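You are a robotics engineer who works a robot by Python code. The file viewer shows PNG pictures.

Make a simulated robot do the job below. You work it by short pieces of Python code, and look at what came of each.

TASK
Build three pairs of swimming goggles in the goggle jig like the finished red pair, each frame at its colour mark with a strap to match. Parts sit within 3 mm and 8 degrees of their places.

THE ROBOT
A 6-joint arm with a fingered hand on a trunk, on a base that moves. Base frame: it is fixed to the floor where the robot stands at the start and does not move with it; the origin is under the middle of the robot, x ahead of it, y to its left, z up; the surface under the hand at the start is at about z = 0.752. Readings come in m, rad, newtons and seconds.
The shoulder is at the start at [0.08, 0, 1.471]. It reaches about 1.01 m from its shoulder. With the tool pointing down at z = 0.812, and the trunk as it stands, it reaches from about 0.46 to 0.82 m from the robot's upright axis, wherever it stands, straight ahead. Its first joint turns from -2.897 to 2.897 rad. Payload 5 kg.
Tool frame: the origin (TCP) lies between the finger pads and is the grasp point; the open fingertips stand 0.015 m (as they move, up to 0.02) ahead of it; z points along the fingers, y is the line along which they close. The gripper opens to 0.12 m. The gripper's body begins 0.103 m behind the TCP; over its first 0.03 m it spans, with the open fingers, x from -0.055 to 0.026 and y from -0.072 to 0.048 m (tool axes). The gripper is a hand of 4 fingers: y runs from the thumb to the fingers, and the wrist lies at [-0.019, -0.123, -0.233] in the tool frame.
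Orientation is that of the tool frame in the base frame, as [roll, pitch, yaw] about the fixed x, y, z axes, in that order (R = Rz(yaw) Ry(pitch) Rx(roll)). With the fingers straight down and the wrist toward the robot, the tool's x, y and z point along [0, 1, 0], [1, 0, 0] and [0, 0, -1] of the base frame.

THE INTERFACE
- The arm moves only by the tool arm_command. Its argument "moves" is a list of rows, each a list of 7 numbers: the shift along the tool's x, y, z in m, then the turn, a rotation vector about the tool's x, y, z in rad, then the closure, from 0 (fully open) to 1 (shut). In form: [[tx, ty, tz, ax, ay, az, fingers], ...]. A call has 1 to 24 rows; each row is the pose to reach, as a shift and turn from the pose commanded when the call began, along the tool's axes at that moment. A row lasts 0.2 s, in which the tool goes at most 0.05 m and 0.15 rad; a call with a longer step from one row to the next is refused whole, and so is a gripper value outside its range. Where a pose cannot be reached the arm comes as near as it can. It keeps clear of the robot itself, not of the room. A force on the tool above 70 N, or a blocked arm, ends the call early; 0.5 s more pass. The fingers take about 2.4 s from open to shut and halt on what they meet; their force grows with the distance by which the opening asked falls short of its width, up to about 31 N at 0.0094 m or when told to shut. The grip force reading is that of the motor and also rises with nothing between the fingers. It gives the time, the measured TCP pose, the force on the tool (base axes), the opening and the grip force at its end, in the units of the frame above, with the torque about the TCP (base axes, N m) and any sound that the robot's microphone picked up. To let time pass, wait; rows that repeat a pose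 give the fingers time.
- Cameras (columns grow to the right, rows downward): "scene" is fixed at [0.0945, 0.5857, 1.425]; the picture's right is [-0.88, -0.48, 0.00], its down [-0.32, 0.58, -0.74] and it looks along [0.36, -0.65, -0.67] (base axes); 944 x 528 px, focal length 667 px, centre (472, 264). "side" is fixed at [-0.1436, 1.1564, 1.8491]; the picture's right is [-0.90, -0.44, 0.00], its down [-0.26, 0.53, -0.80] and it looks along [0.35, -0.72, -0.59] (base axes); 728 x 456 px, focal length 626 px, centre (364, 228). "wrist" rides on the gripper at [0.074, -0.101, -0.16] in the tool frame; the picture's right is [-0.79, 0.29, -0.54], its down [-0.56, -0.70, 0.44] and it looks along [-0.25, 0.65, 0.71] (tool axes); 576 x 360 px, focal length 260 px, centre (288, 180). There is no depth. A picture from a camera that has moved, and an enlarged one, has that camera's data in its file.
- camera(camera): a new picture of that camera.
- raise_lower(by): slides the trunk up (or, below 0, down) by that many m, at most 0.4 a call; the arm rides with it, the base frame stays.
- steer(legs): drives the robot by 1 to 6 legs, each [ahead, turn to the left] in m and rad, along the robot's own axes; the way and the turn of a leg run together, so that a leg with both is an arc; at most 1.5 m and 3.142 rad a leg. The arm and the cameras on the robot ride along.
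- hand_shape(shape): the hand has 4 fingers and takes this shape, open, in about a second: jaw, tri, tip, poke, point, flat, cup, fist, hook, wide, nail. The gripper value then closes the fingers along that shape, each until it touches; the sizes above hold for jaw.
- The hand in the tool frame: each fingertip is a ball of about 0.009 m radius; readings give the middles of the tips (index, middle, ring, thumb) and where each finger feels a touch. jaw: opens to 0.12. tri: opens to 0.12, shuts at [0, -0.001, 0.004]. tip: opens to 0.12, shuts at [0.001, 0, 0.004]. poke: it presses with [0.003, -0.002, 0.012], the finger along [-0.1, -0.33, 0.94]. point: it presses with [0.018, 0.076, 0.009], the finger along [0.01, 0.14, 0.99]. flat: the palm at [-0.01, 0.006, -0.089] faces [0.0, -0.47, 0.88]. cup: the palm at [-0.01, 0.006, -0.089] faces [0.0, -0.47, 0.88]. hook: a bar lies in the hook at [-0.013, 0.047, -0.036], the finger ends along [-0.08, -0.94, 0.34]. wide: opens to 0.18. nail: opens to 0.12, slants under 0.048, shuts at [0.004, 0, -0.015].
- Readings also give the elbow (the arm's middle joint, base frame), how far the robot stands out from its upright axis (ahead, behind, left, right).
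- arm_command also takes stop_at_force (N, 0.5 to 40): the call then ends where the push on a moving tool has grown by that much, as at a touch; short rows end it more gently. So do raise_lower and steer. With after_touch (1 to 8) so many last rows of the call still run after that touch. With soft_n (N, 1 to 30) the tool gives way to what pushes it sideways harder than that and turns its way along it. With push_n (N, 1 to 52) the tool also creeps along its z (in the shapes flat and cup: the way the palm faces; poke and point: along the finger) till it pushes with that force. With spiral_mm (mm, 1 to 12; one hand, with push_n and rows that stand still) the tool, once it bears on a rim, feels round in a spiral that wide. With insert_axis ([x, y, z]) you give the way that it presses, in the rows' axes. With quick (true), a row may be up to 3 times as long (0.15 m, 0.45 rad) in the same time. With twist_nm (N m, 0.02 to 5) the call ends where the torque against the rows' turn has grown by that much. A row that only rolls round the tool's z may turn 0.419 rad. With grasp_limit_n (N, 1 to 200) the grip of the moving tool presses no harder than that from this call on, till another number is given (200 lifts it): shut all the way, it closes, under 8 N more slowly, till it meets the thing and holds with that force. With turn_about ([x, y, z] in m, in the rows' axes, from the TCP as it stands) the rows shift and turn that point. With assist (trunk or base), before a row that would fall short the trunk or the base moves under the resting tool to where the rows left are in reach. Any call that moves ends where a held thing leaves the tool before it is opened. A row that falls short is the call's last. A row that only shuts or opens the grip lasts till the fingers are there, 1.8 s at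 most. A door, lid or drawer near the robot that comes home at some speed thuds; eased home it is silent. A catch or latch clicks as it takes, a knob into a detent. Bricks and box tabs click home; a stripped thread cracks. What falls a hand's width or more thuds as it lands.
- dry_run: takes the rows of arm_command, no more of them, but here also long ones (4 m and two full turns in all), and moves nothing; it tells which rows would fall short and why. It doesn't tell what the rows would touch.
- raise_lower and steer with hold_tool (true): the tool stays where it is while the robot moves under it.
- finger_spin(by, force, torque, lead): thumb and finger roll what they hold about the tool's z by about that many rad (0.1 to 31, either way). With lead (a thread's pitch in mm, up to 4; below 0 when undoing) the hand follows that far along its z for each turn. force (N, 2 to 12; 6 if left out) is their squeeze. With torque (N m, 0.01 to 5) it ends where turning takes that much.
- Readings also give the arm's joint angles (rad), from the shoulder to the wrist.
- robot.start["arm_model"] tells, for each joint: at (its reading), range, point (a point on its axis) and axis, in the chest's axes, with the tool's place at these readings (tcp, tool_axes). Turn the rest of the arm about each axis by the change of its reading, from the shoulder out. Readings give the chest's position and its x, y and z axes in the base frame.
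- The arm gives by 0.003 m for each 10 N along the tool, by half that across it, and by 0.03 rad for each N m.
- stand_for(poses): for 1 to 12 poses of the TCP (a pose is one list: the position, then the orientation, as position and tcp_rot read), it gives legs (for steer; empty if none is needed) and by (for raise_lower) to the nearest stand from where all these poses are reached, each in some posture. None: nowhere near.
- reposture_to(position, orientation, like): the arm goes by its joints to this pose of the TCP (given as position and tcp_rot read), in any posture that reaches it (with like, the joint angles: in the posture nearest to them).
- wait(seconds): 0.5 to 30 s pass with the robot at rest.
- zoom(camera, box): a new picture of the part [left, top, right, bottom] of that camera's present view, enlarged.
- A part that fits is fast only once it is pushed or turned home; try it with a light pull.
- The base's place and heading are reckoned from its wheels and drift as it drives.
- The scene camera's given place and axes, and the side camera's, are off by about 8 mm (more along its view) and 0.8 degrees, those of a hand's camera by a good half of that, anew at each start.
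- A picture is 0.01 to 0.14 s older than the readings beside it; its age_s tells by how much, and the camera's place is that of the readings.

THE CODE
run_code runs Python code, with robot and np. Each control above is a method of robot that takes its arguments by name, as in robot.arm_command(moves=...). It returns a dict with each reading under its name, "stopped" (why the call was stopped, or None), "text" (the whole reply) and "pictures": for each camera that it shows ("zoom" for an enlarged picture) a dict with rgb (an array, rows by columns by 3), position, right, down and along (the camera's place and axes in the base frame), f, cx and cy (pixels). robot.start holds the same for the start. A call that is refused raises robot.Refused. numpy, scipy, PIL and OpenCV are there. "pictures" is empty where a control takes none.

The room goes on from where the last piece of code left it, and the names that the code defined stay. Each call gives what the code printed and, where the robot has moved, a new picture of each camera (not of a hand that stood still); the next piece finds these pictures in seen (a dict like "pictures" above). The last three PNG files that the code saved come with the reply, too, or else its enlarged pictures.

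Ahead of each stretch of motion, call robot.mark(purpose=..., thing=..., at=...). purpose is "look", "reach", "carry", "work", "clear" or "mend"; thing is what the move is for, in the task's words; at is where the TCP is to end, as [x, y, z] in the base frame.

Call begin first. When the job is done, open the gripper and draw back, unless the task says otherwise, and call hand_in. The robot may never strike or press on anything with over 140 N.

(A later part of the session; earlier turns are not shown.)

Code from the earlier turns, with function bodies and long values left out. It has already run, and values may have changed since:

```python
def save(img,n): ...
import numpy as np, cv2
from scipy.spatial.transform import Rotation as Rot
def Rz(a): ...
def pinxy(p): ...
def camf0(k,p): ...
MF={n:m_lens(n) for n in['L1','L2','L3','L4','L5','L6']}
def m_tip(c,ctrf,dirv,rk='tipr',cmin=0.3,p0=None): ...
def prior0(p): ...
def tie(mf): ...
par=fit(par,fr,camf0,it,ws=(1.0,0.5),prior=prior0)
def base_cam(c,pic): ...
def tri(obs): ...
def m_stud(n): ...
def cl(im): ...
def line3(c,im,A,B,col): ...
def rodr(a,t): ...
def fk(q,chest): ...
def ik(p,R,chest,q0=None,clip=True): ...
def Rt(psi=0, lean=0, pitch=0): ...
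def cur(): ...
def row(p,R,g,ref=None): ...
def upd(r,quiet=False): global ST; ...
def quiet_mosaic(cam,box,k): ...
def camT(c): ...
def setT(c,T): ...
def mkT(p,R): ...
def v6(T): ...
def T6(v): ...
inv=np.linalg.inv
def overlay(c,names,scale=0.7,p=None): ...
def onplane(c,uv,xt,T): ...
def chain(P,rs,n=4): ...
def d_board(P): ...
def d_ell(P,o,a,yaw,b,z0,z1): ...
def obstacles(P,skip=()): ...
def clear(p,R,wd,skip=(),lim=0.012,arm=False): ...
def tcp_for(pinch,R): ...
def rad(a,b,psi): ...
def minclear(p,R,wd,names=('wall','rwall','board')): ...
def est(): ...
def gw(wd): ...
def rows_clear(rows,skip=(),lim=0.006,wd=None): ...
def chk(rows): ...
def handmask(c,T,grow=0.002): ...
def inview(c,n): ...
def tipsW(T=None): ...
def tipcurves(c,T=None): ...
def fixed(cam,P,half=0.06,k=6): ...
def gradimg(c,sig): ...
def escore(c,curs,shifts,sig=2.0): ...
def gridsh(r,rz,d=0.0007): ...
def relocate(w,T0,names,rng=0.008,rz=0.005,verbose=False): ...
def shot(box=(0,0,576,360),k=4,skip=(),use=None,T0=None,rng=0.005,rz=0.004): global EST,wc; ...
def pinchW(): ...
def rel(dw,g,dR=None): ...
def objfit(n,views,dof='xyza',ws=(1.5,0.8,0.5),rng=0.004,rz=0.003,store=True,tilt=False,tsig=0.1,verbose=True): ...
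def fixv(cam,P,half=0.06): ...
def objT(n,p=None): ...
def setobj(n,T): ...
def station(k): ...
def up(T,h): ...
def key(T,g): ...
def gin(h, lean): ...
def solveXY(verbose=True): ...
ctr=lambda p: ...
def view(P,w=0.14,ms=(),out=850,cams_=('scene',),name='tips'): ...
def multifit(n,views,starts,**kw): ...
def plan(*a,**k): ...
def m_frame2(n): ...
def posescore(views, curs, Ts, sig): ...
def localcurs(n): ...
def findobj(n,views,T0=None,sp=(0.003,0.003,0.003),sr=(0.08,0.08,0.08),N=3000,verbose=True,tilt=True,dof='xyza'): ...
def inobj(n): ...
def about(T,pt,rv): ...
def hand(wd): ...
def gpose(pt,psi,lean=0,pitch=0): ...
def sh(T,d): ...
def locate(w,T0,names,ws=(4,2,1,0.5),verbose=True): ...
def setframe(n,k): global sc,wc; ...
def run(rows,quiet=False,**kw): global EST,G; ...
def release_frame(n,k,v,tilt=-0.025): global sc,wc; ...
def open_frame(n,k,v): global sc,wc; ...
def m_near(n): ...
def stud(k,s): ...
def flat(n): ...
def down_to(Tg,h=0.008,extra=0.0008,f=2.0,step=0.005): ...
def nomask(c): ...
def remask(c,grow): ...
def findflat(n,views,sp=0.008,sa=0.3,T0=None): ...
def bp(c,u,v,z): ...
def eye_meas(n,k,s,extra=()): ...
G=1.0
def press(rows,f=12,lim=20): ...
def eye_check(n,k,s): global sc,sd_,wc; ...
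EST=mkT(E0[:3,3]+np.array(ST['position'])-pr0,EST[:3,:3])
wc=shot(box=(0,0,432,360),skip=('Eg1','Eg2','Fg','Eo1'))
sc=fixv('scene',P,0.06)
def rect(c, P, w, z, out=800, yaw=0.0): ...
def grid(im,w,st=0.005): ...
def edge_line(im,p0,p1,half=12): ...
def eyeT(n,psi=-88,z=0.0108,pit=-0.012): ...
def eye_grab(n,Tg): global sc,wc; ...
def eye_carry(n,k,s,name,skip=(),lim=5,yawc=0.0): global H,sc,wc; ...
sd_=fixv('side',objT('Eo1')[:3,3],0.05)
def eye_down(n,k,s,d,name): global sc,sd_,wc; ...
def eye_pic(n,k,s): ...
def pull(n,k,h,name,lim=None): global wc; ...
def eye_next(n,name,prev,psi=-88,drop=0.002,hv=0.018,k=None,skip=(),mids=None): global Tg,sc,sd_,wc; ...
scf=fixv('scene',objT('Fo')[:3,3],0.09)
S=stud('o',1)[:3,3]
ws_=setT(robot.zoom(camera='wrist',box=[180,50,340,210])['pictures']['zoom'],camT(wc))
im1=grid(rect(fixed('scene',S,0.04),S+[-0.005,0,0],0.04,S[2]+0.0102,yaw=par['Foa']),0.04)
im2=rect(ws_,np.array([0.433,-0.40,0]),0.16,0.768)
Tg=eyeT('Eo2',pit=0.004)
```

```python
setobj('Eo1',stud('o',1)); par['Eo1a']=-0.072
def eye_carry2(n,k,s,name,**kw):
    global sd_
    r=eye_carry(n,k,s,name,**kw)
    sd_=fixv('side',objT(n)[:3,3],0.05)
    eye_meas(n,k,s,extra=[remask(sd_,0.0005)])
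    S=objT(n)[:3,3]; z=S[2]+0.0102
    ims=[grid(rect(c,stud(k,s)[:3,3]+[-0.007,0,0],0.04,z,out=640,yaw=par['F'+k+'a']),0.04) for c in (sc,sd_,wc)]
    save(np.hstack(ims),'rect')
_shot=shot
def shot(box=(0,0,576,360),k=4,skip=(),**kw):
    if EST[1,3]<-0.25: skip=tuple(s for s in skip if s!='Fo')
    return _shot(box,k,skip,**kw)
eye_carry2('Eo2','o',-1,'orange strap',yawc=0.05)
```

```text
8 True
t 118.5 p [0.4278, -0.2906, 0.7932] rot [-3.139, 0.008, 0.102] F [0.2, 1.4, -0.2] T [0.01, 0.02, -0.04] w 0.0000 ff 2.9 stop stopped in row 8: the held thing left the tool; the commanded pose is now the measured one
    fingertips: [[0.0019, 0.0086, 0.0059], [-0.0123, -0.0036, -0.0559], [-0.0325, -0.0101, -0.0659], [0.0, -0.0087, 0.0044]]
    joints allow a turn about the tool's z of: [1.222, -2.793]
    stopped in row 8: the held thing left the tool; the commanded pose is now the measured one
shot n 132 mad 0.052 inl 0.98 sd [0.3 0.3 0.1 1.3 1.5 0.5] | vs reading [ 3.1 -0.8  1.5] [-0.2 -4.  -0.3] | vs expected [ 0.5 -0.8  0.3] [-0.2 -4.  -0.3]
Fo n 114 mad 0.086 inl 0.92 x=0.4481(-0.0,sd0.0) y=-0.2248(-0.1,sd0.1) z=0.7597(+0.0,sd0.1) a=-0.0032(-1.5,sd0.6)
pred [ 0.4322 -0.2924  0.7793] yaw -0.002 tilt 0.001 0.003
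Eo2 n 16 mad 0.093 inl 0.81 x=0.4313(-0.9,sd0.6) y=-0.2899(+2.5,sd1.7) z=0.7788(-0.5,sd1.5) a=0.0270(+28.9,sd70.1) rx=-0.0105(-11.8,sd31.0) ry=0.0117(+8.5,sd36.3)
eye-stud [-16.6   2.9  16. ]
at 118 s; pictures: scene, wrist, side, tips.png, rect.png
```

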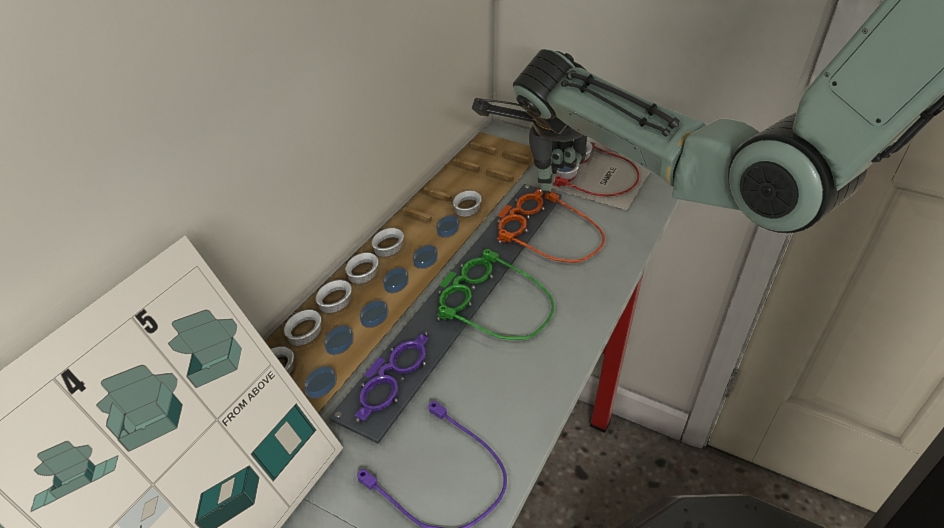

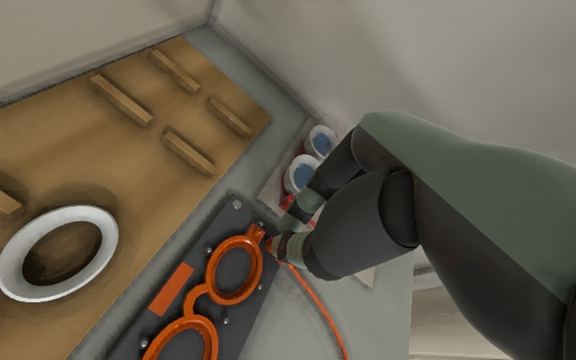

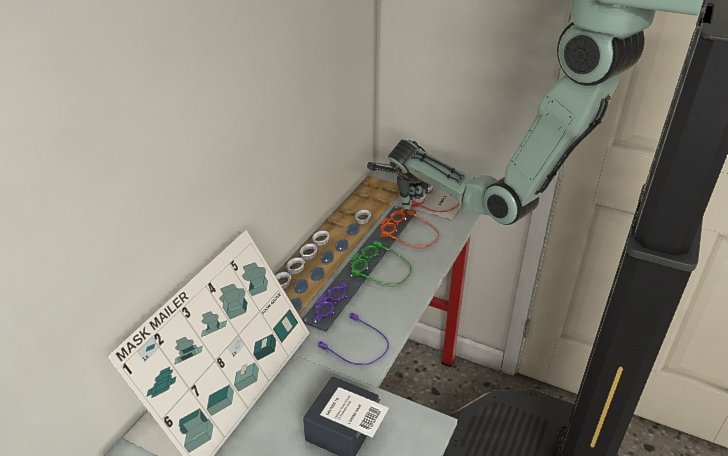

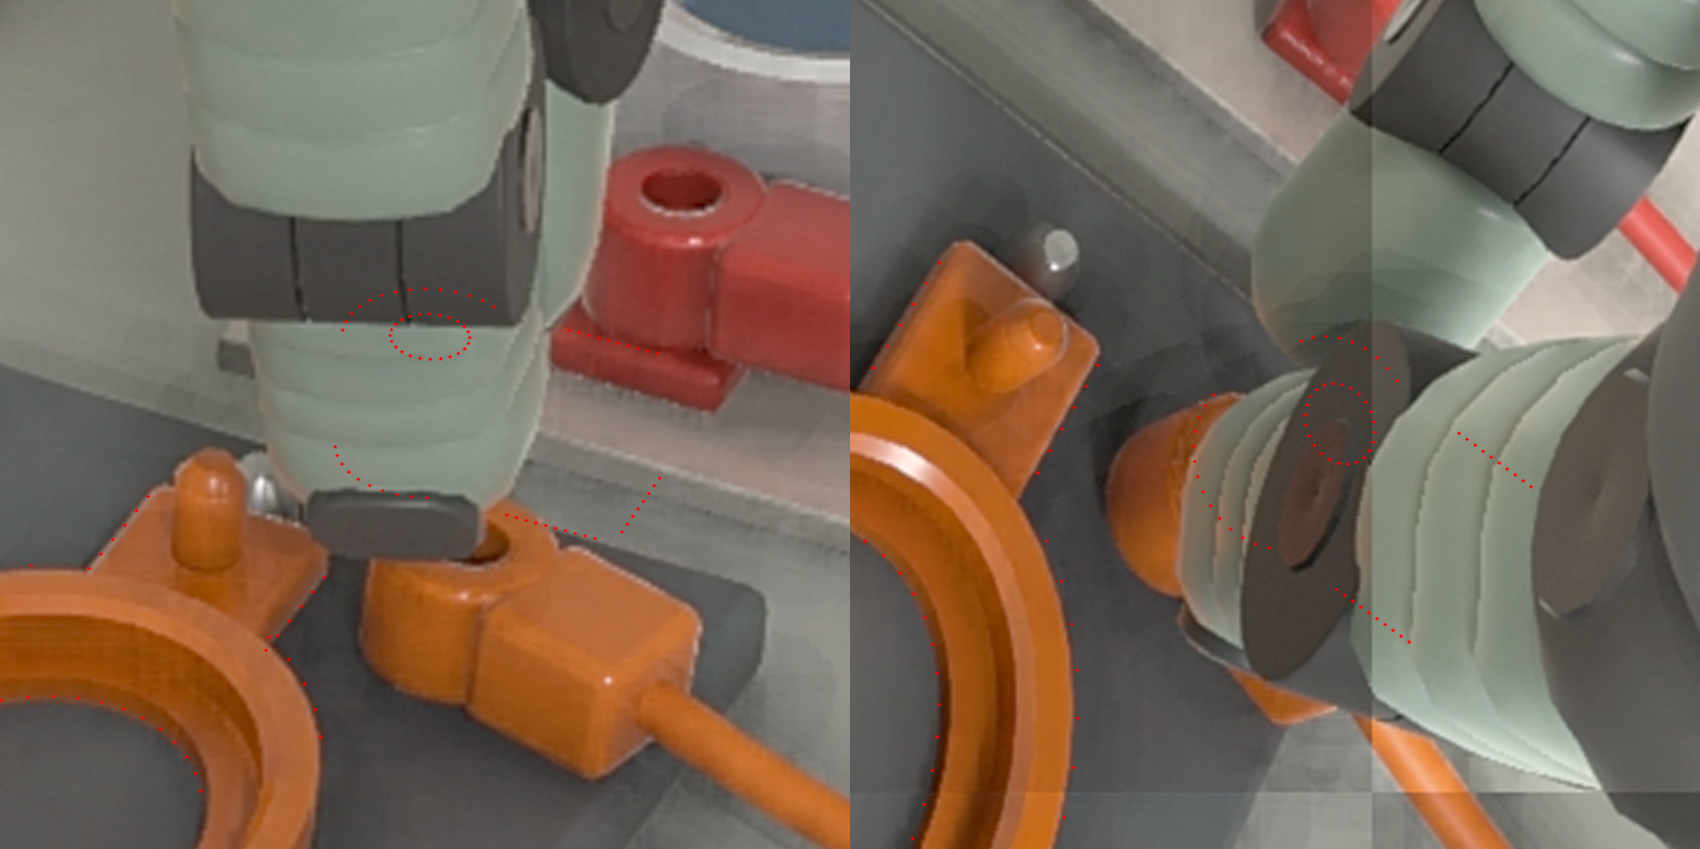

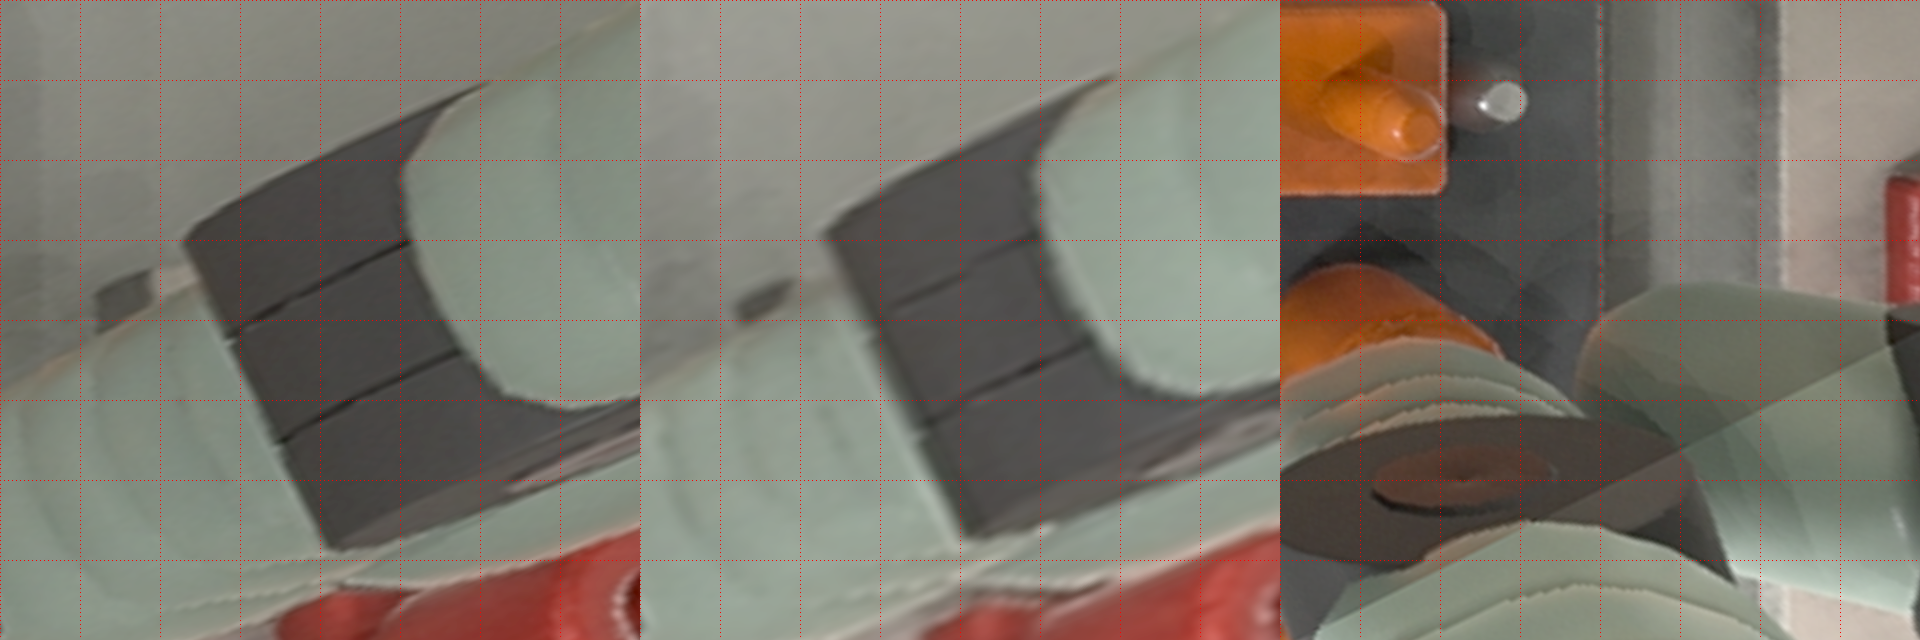

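```python
T0=mkT(np.array([0.430,-0.288,0.7593]),Rz(-0.2))
vs=[remask(wc,0.0),remask(sc,0.0),remask(sd_,0.0)]
findobj('Eo2',vs,T0,sp=(0.003,0.003,0.0003),sr=(0.02,0.03,0.15))
P=objT('Eo2')[:3,3]
view(P,0.07,[MF['Eo2']],cams_=(sc,sd_),out=640)
save(np.hstack([grid(rect(c,P+[-0.005,0,0],0.08,z,out=800),0.08,0.01) for c,z in ((sc,0.7695),(sc,0.7593))]),'rect')
print(pinxy(par))
```

```text
Eo2 n 102 mad 0.093 inl 0.86 pos [ 0.4292 -0.2931  0.7599] yaw -0.253 tilt 0.020 -0.051 | moved [-0.8 -5.1  0.6] sd [ 0.1  0.2  0.2 13.2 11.6 12.8]
[(np.float64(-0.02471601627703526), np.float64(-0.032968639435715597)), (np.float64(-0.02471601627703526), np.float64(0.032968639435715597)), (np.float64(0.02471601627703526), np.float64(-0.032968639435715597)), (np.float64(0.02471601627703526), np.float64(0.032968639435715597)), (0, np.float64(-0.07865230733126445)), (0, np.float64(0.07865230733126445)), (np.float64(-0.012993521058777041), 0)]
at 118 s; pictures: tips.png, rect.png
```

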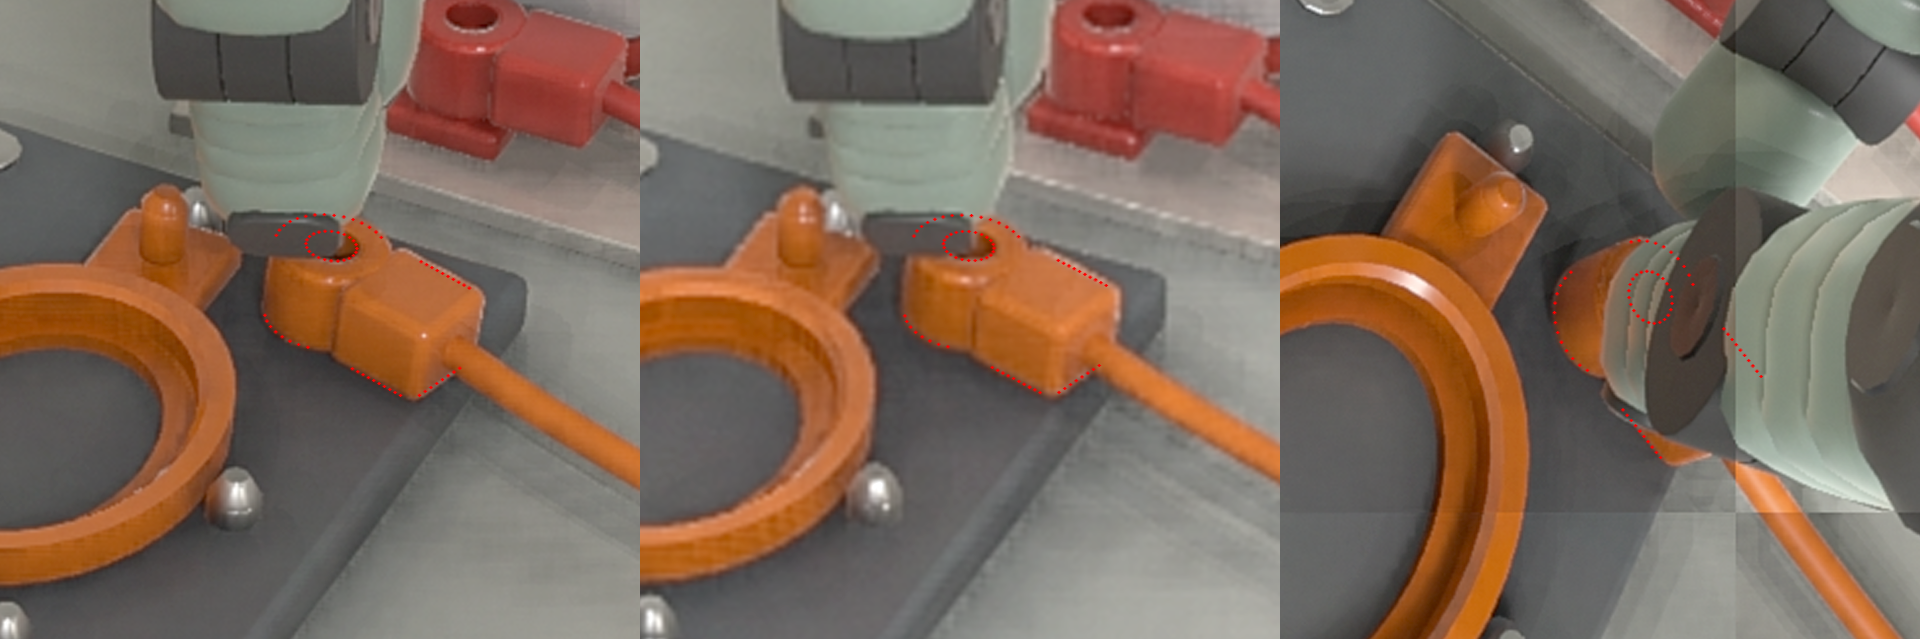

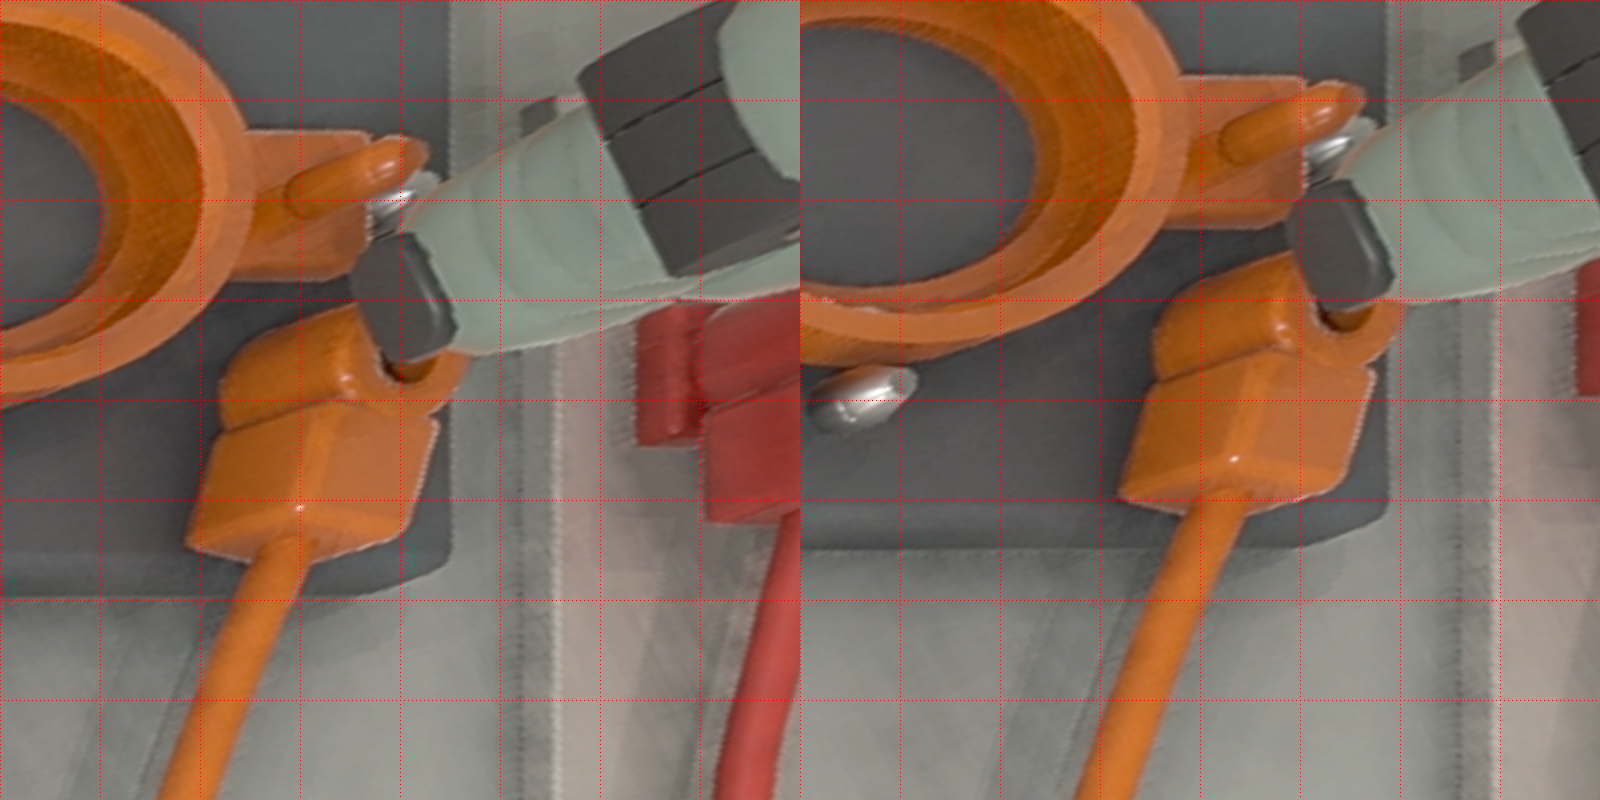

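```python
par['Eo2z']=0.7594; flat('Eo2')
objfit('Eo2',vs,rng=0,ws=(0.8,0.5),dof='xya')
def boxT(n,x=-0.012,y=-0.0008,z=0.0108,psi=-92,pit=-0.006):
    To=objT(n); T=To@gpose([x,y,z],psi)
    return about(T,(To@[x,y,z,1])[:3],pit*T[:3,0])
Tg=boxT('Eo2'); g=gw(0.017)
print(v6(Tg), clear(Tg[:3,3],Tg[:3,:3],0.017,skip=('Eo2',)))
Th=up(Tg,0.015)
rows=plan([key(Th,g)],step=0.02)
print(len(rows),chk(rows)); rows_clear(rows,skip=())
robot.mark(purpose='mend',thing='orange strap',at=[float(v) for v in Tg[:3,3]])
r=run(rows)
wc=shot(box=(0,0,432,360),skip=('Eo2',))
sc=fixv('scene',P,0.06); sd_=fixv('side',P,0.06)
objfit('Eo2',[wc,sc,sd_],rng=0,ws=(0.8,0.5),dof='xya')
view(P,0.07,[MF['Eo2']]+tipcurves(wc),cams_=(sc,))
Tg=boxT('Eo2'); print(np.round((Tg[:3,3]-EST[:3,3])*1000,1), Rot.from_matrix(Tg[:3,:3]@EST[:3,:3].T).as_rotvec())
```

```text
Eo2 n 93 mad 0.087 inl 0.87 x=0.4289(-0.3,sd0.0) y=-0.2934(-0.3,sd0.1) a=-0.2752(-22.6,sd5.2)
[ 4.16687850e-01 -2.90779410e-01  7.74199928e-01  3.09805765e+00
 -4.84178919e-01 -1.45254111e-03] Fo/thb:-0.6 surf/nail:-0.5 pins/thb:6.6
6 True
t 120.2 p [0.4145, -0.2907, 0.7884] rot [3.126, 0.004, -0.312] F [-0.3, 0.0, -0.3] T [-0.02, 0.02, -0.01] w 0.0172 ff 0.0 stop None
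    fingertips: [[0.0017, 0.0165, 0.0049], [-0.0114, -0.0036, -0.0547], [-0.0325, -0.0085, -0.0659], [0.0007, -0.018, 0.0032]]
    joints allow a turn about the tool's z of: [0.873, -3.316]
shot n 89 mad 0.057 inl 0.98 sd [0.4 0.3 0.2 1.6 2.1 0.6] | vs reading [ 3.  -0.9  1. ] [ 0.2 -0.8 -0.2] | vs expected [ 0.8 -0.8  0.2] [-7.7  5.9 -2.1]
Eo2 n 72 mad 0.067 inl 0.93 x=0.4289(-0.0,sd0.1) y=-0.2934(+0.1,sd0.0) a=-0.2695(+5.7,sd5.4)
[ -0.9   0.9 -15.2] [ 0.00768752 -0.00590711  0.00778948]
at 120 s; pictures: scene, wrist, side, tips.png
```

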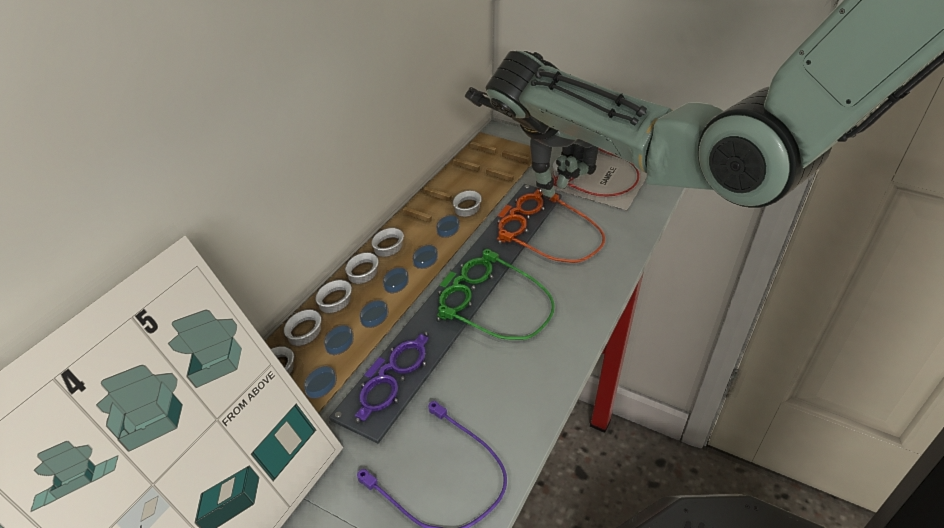

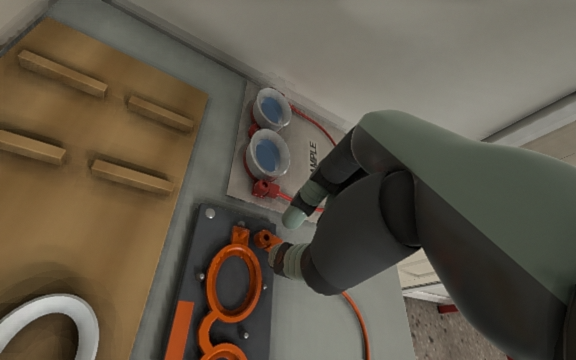

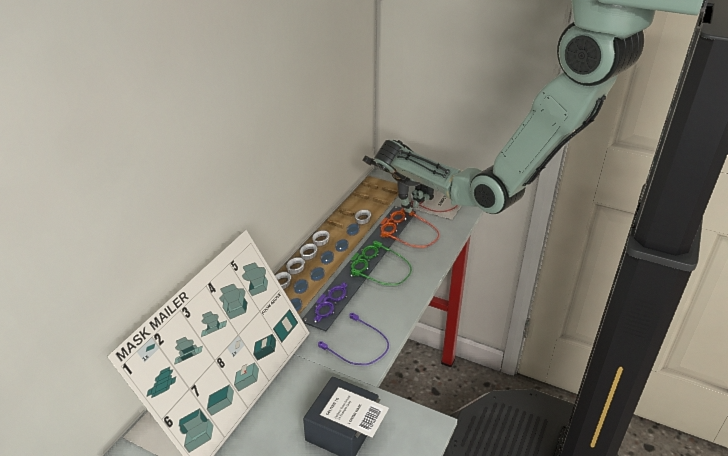

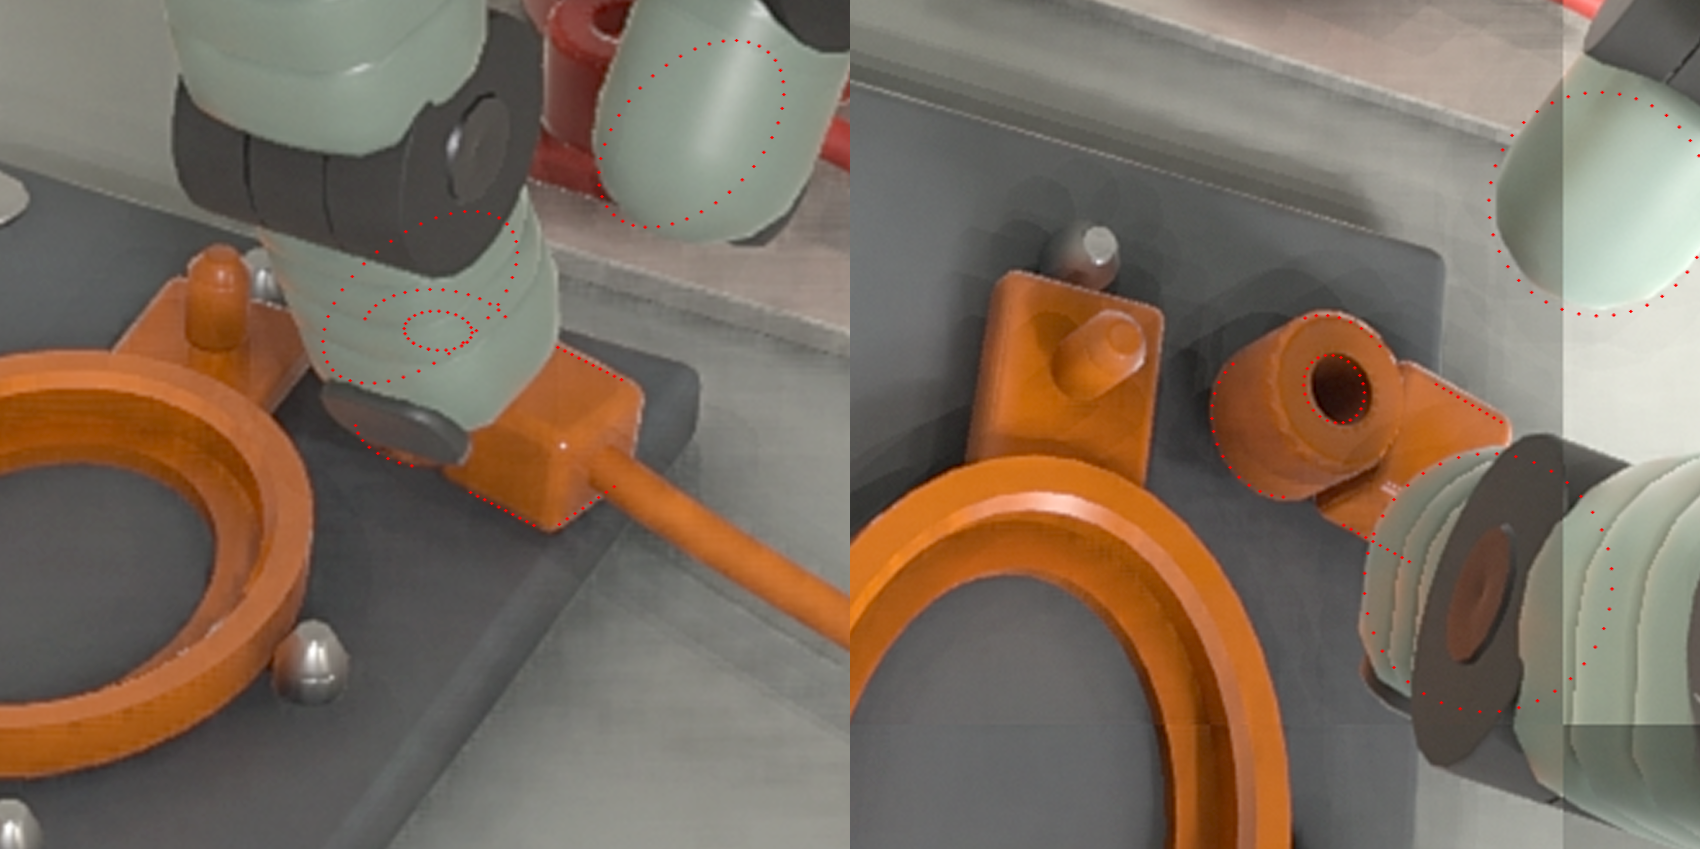

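```python
Tg=boxT('Eo2',y=-0.0004,pit=-0.004)
r=down_to(Tg,h=0.008,extra=0.002,f=2.5)
r=run([rel([0,0,0],G),rel([0,0,0],1.0)],grasp_limit_n=6,push_n=2)
wc=shot(box=(0,0,432,360),skip=('Eo2',))
sc=fixv('scene',P,0.06); sd_=fixv('side',P,0.06)
p=findobj('Eo2',[remask(wc,0.0),remask(sc,0.0),remask(sd_,0.0)],sp=(0.001,0.001,0.0005),sr=(0.02,0.02,0.05))
inobj('Eo2')
view(P,0.06,[MF['Eo2']],cams_=(sc,))
```

```text
t 121.9 p [0.414, -0.29, 0.774] rot [-3.14, -0.002, -0.305] F [-0.3, -0.2, -0.3] T [-0.03, 0.03, 0.02] w 0.0181 ff 0.0 stop stopped in row 6: the force on the tool changed by as much as was asked; the commanded pose now lies on the row's line, as far along as the tool got
    fingertips: [[0.0017, 0.0165, 0.0049], [-0.0114, -0.0036, -0.0547], [-0.0325, -0.0085, -0.0659], [0.0007, -0.018, 0.0032]]
    touch: [[0.0052, 0.0185, 0.0158], -, -, -]
    joints allow a turn about the tool's z of: [0.873, -3.142]
    stopped in row 6: the force on the tool changed by as much as was asked; the commanded pose now lies on the row's line, as far along as the tool got
t 123.4 p [0.4137, -0.2896, 0.7739] rot [-3.14, -0.002, -0.305] F [0.5, 0.2, 2.4] T [0.0, -0.02, 0.01] w 0.0090 ff 5.8 stop None
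    mean force: [0.01, -0.17, 1.33]
    fingertips: [[0.0017, 0.0119, 0.0054], [-0.0112, -0.0055, -0.0606], [-0.0331, -0.0091, -0.0714], [0.0011, -0.0143, 0.0029]]
    touch: [[0.0021, 0.0072, 0.0077], -, -, [0.0012, -0.0067, 0.0057]]
    joints allow a turn about the tool's z of: [0.873, -3.142]
shot n 89 mad 0.045 inl 1.00 sd [0.4 0.3 0.2 1.5 2.  0.6] | vs reading [2.7 0.  1.1] [-0.  -0.8  0.1] | vs expected [-0.3  1.   0.2] [-0.  -0.8  0.1]
Eo2 n 50 mad 0.057 inl 0.98 pos [ 0.4288 -0.2927  0.759 ] yaw -0.275 tilt -0.033 -0.022 | moved [-0.   0.6 -0.4] sd [ 0.1  0.1  0.1 33.7 12.6 13.1]
 tips in Eo2 [[-11.1, -12.5, 10.6], [-10.8, 13.6, 13.8]] touch [-10.6  -7.8   8.5] touch [-11.    6.1  10.8]
at 123 s; pictures: scene, wrist, side, tips.png
```

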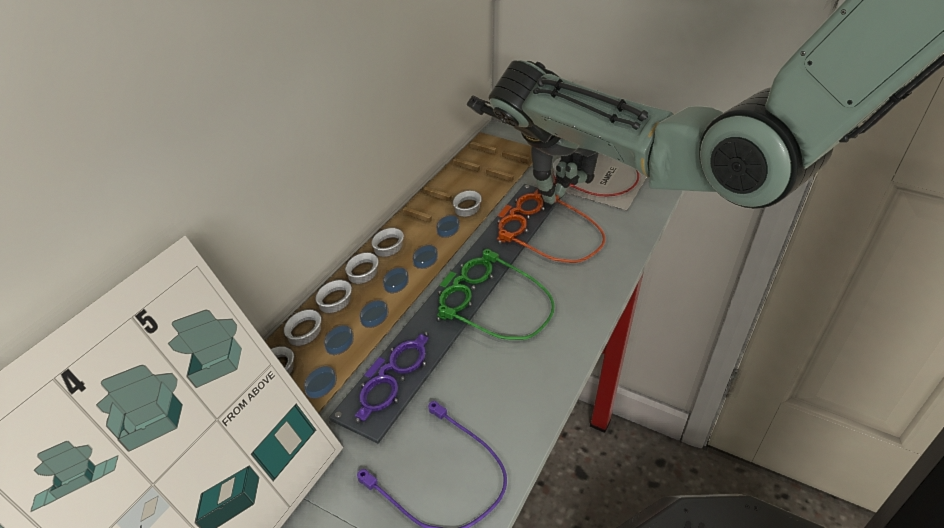

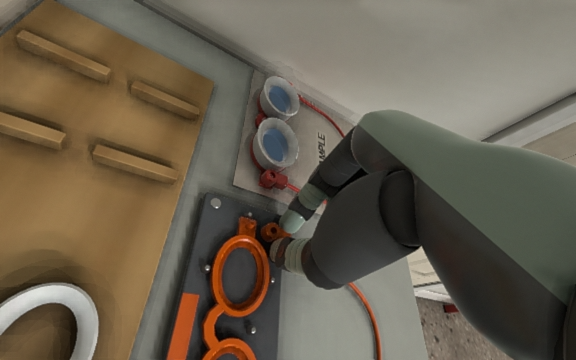

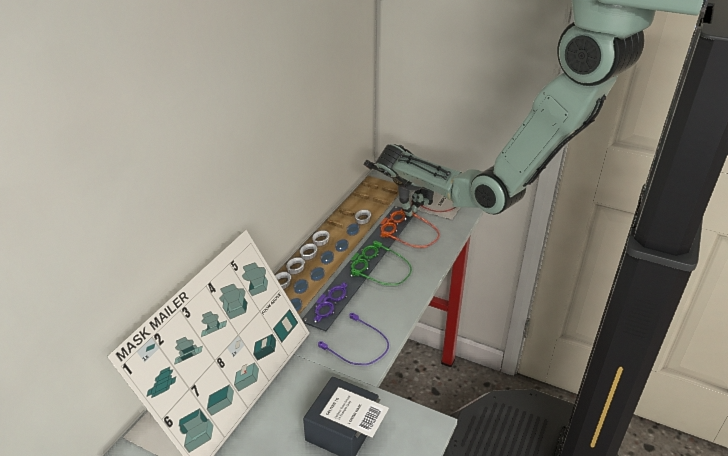

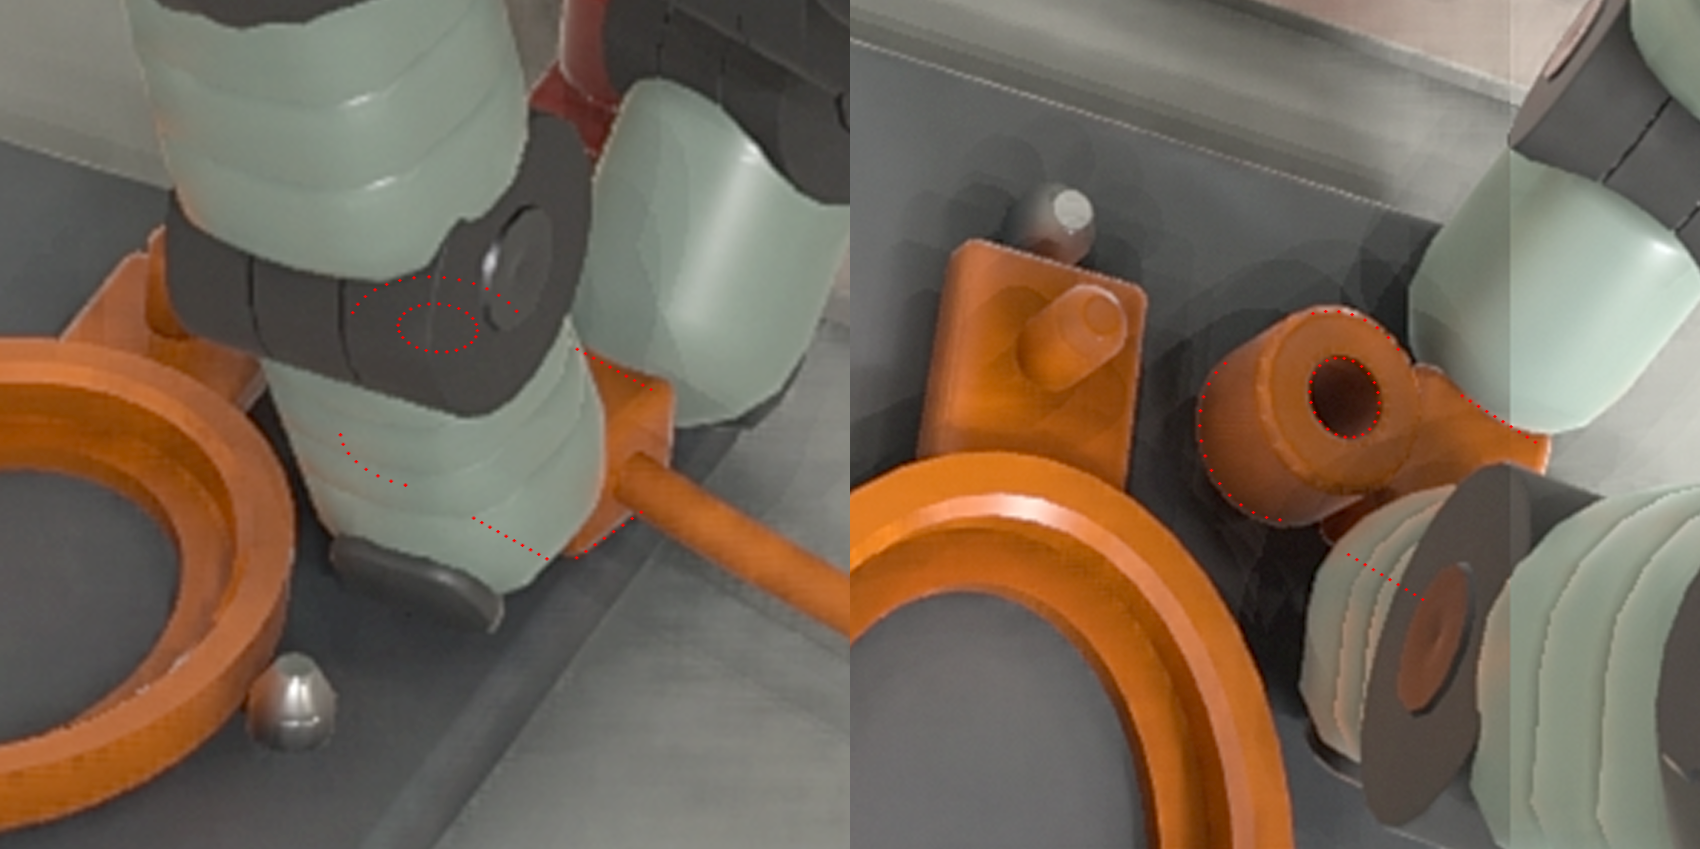

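```python
flat('Eo2'); par['Eo2z']=0.7593
objfit('Eo2',[remask(wc,0.0),remask(sc,0.0)],rng=0,ws=(0.8,0.5),dof='xya')
H=inv(EST)@objT('Eo2')
Tt=stud('o',-1)@T6(np.array([0,0,0,0,0,0.02])); Th=up(Tt,0.0128)@inv(H)
def lerpT(A,B,t): 
    return mkT(A[:3,3]+(B[:3,3]-A[:3,3])*t,Rot.from_rotvec(Rot.from_matrix(B[:3,:3]@A[:3,:3].T).as_rotvec()*t).as_matrix()@A[:3,:3])
def atz(T,z): T=T.copy(); T[2,3]=z; return T
z0=EST[2,3]; z1=Th[2,3]
Ts=[atz(lerpT(EST,Th,0.0),z0+0.007),atz(lerpT(EST,Th,0.2),z0+0.015),atz(lerpT(EST,Th,0.55),z1+0.002),atz(lerpT(EST,Th,0.87),z1+0.001),Th]
rows=[row(*key(T,1.0),est()) for T in Ts]
print(np.round(rows,4),chk(rows))
robot.mark(purpose='carry',thing='orange strap',at=[float(v) for v in (Tt@inv(H))[:3,3]])
r=run(rows)
wc=shot(box=(0,0,432,360),skip=('Eo2',))
setobj('Eo2',EST@H); P=objT('Eo2')[:3,3]
sc=fixv('scene',P,0.06); sd_=fixv('side',P,0.05)
flat('Fo'); objfit('Fo',[wc,fixv('scene',objT('Fo')[:3,3],0.09)],rng=0,ws=(0.8,0.5),dof='xya')
print('pred',np.round((objT('Eo2')[:3,3]-stud('o',-1)[:3,3])*1000,1))
p=findobj('Eo2',[remask(wc,0.0),remask(sc,0.0),remask(sd_,0.0)],sp=(0.001,0.001,0.0015),sr=(0.05,0.1,0.05))
print('eye-stud',np.round((objT('Eo2')[:3,3]-stud('o',-1)[:3,3])*1000,1)); inobj('Eo2')
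view(P,0.06,[MF['Eo2'],MF['Fo']],cams_=(sc,))
```

```text
Eo2 n 40 mad 0.088 inl 0.97 x=0.4288(-0.1,sd0.0) y=-0.2923(+0.4,sd0.1) a=-0.2325(+42.3,sd33.9)
[[ 0.000e+00 -0.000e+00 -7.000e-03  0.000e+00  0.000e+00  0.000e+00
   1.000e+00]
 [ 3.800e-03 -5.000e-04 -1.500e-02  1.000e-04 -1.000e-04 -4.990e-02
   1.000e+00]
 [ 1.050e-02 -1.300e-03 -1.820e-02  4.000e-04 -3.000e-04 -1.371e-01
   1.000e+00]
 [ 1.660e-02 -2.000e-03 -1.720e-02  6.000e-04 -4.000e-04 -2.169e-01
   1.000e+00]
 [ 1.910e-02 -2.200e-03 -1.620e-02  7.000e-04 -5.000e-04 -2.493e-01
   1.000e+00]] True
t 124.9 p [0.4316, -0.2937, 0.7906] rot [-3.14, -0.002, -0.052] F [0.4, 0.0, -0.2] T [0.03, 0.03, -0.02] w 0.0080 ff 5.9 stop None
    fingertips: [[0.0017, 0.0119, 0.0054], [-0.0107, -0.0017, -0.0688], [-0.0328, -0.0046, -0.078], [0.0011, -0.0143, 0.0029]]
    touch: [[0.001, 0.0059, 0.0062], -, -, [0.0002, -0.0057, 0.006]]
    joints allow a turn about the tool's z of: [1.047, -2.793]
shot n 108 mad 0.052 inl 1.00 sd [0.4 0.3 0.1 1.4 1.8 0.5] | vs reading [3.5 0.3 1.1] [ 2.4 -3.6 -2.1] | vs expected [-0.2 -0.3  0.5] [ 2.2 -2.8  1.5]
Fo n 110 mad 0.082 inl 0.92 x=0.4481(-0.0,sd0.0) y=-0.2248(+0.0,sd0.0) a=-0.0034(-0.2,sd0.7)
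pred [-0.1 -0.2 13.3]
Eo2 n 54 mad 0.063 inl 0.80 pos [ 0.4484 -0.2944  0.7741] yaw 0.051 tilt -0.046 -0.149 | moved [ 0.7 -1.4 -1.9] sd [ 0.1  0.1  0.1 15.9 12.5 12.1]
eye-stud [ 0.6 -1.7 11.4]
 tips in Eo2 [[-10.9, -11.0, 13.3], [-8.3, 14.9, 17.0]] touch [-11.1  -4.9  12.9] touch [-10.6   6.7  13.7]
at 125 s; pictures: scene, wrist, side, tips.png
```

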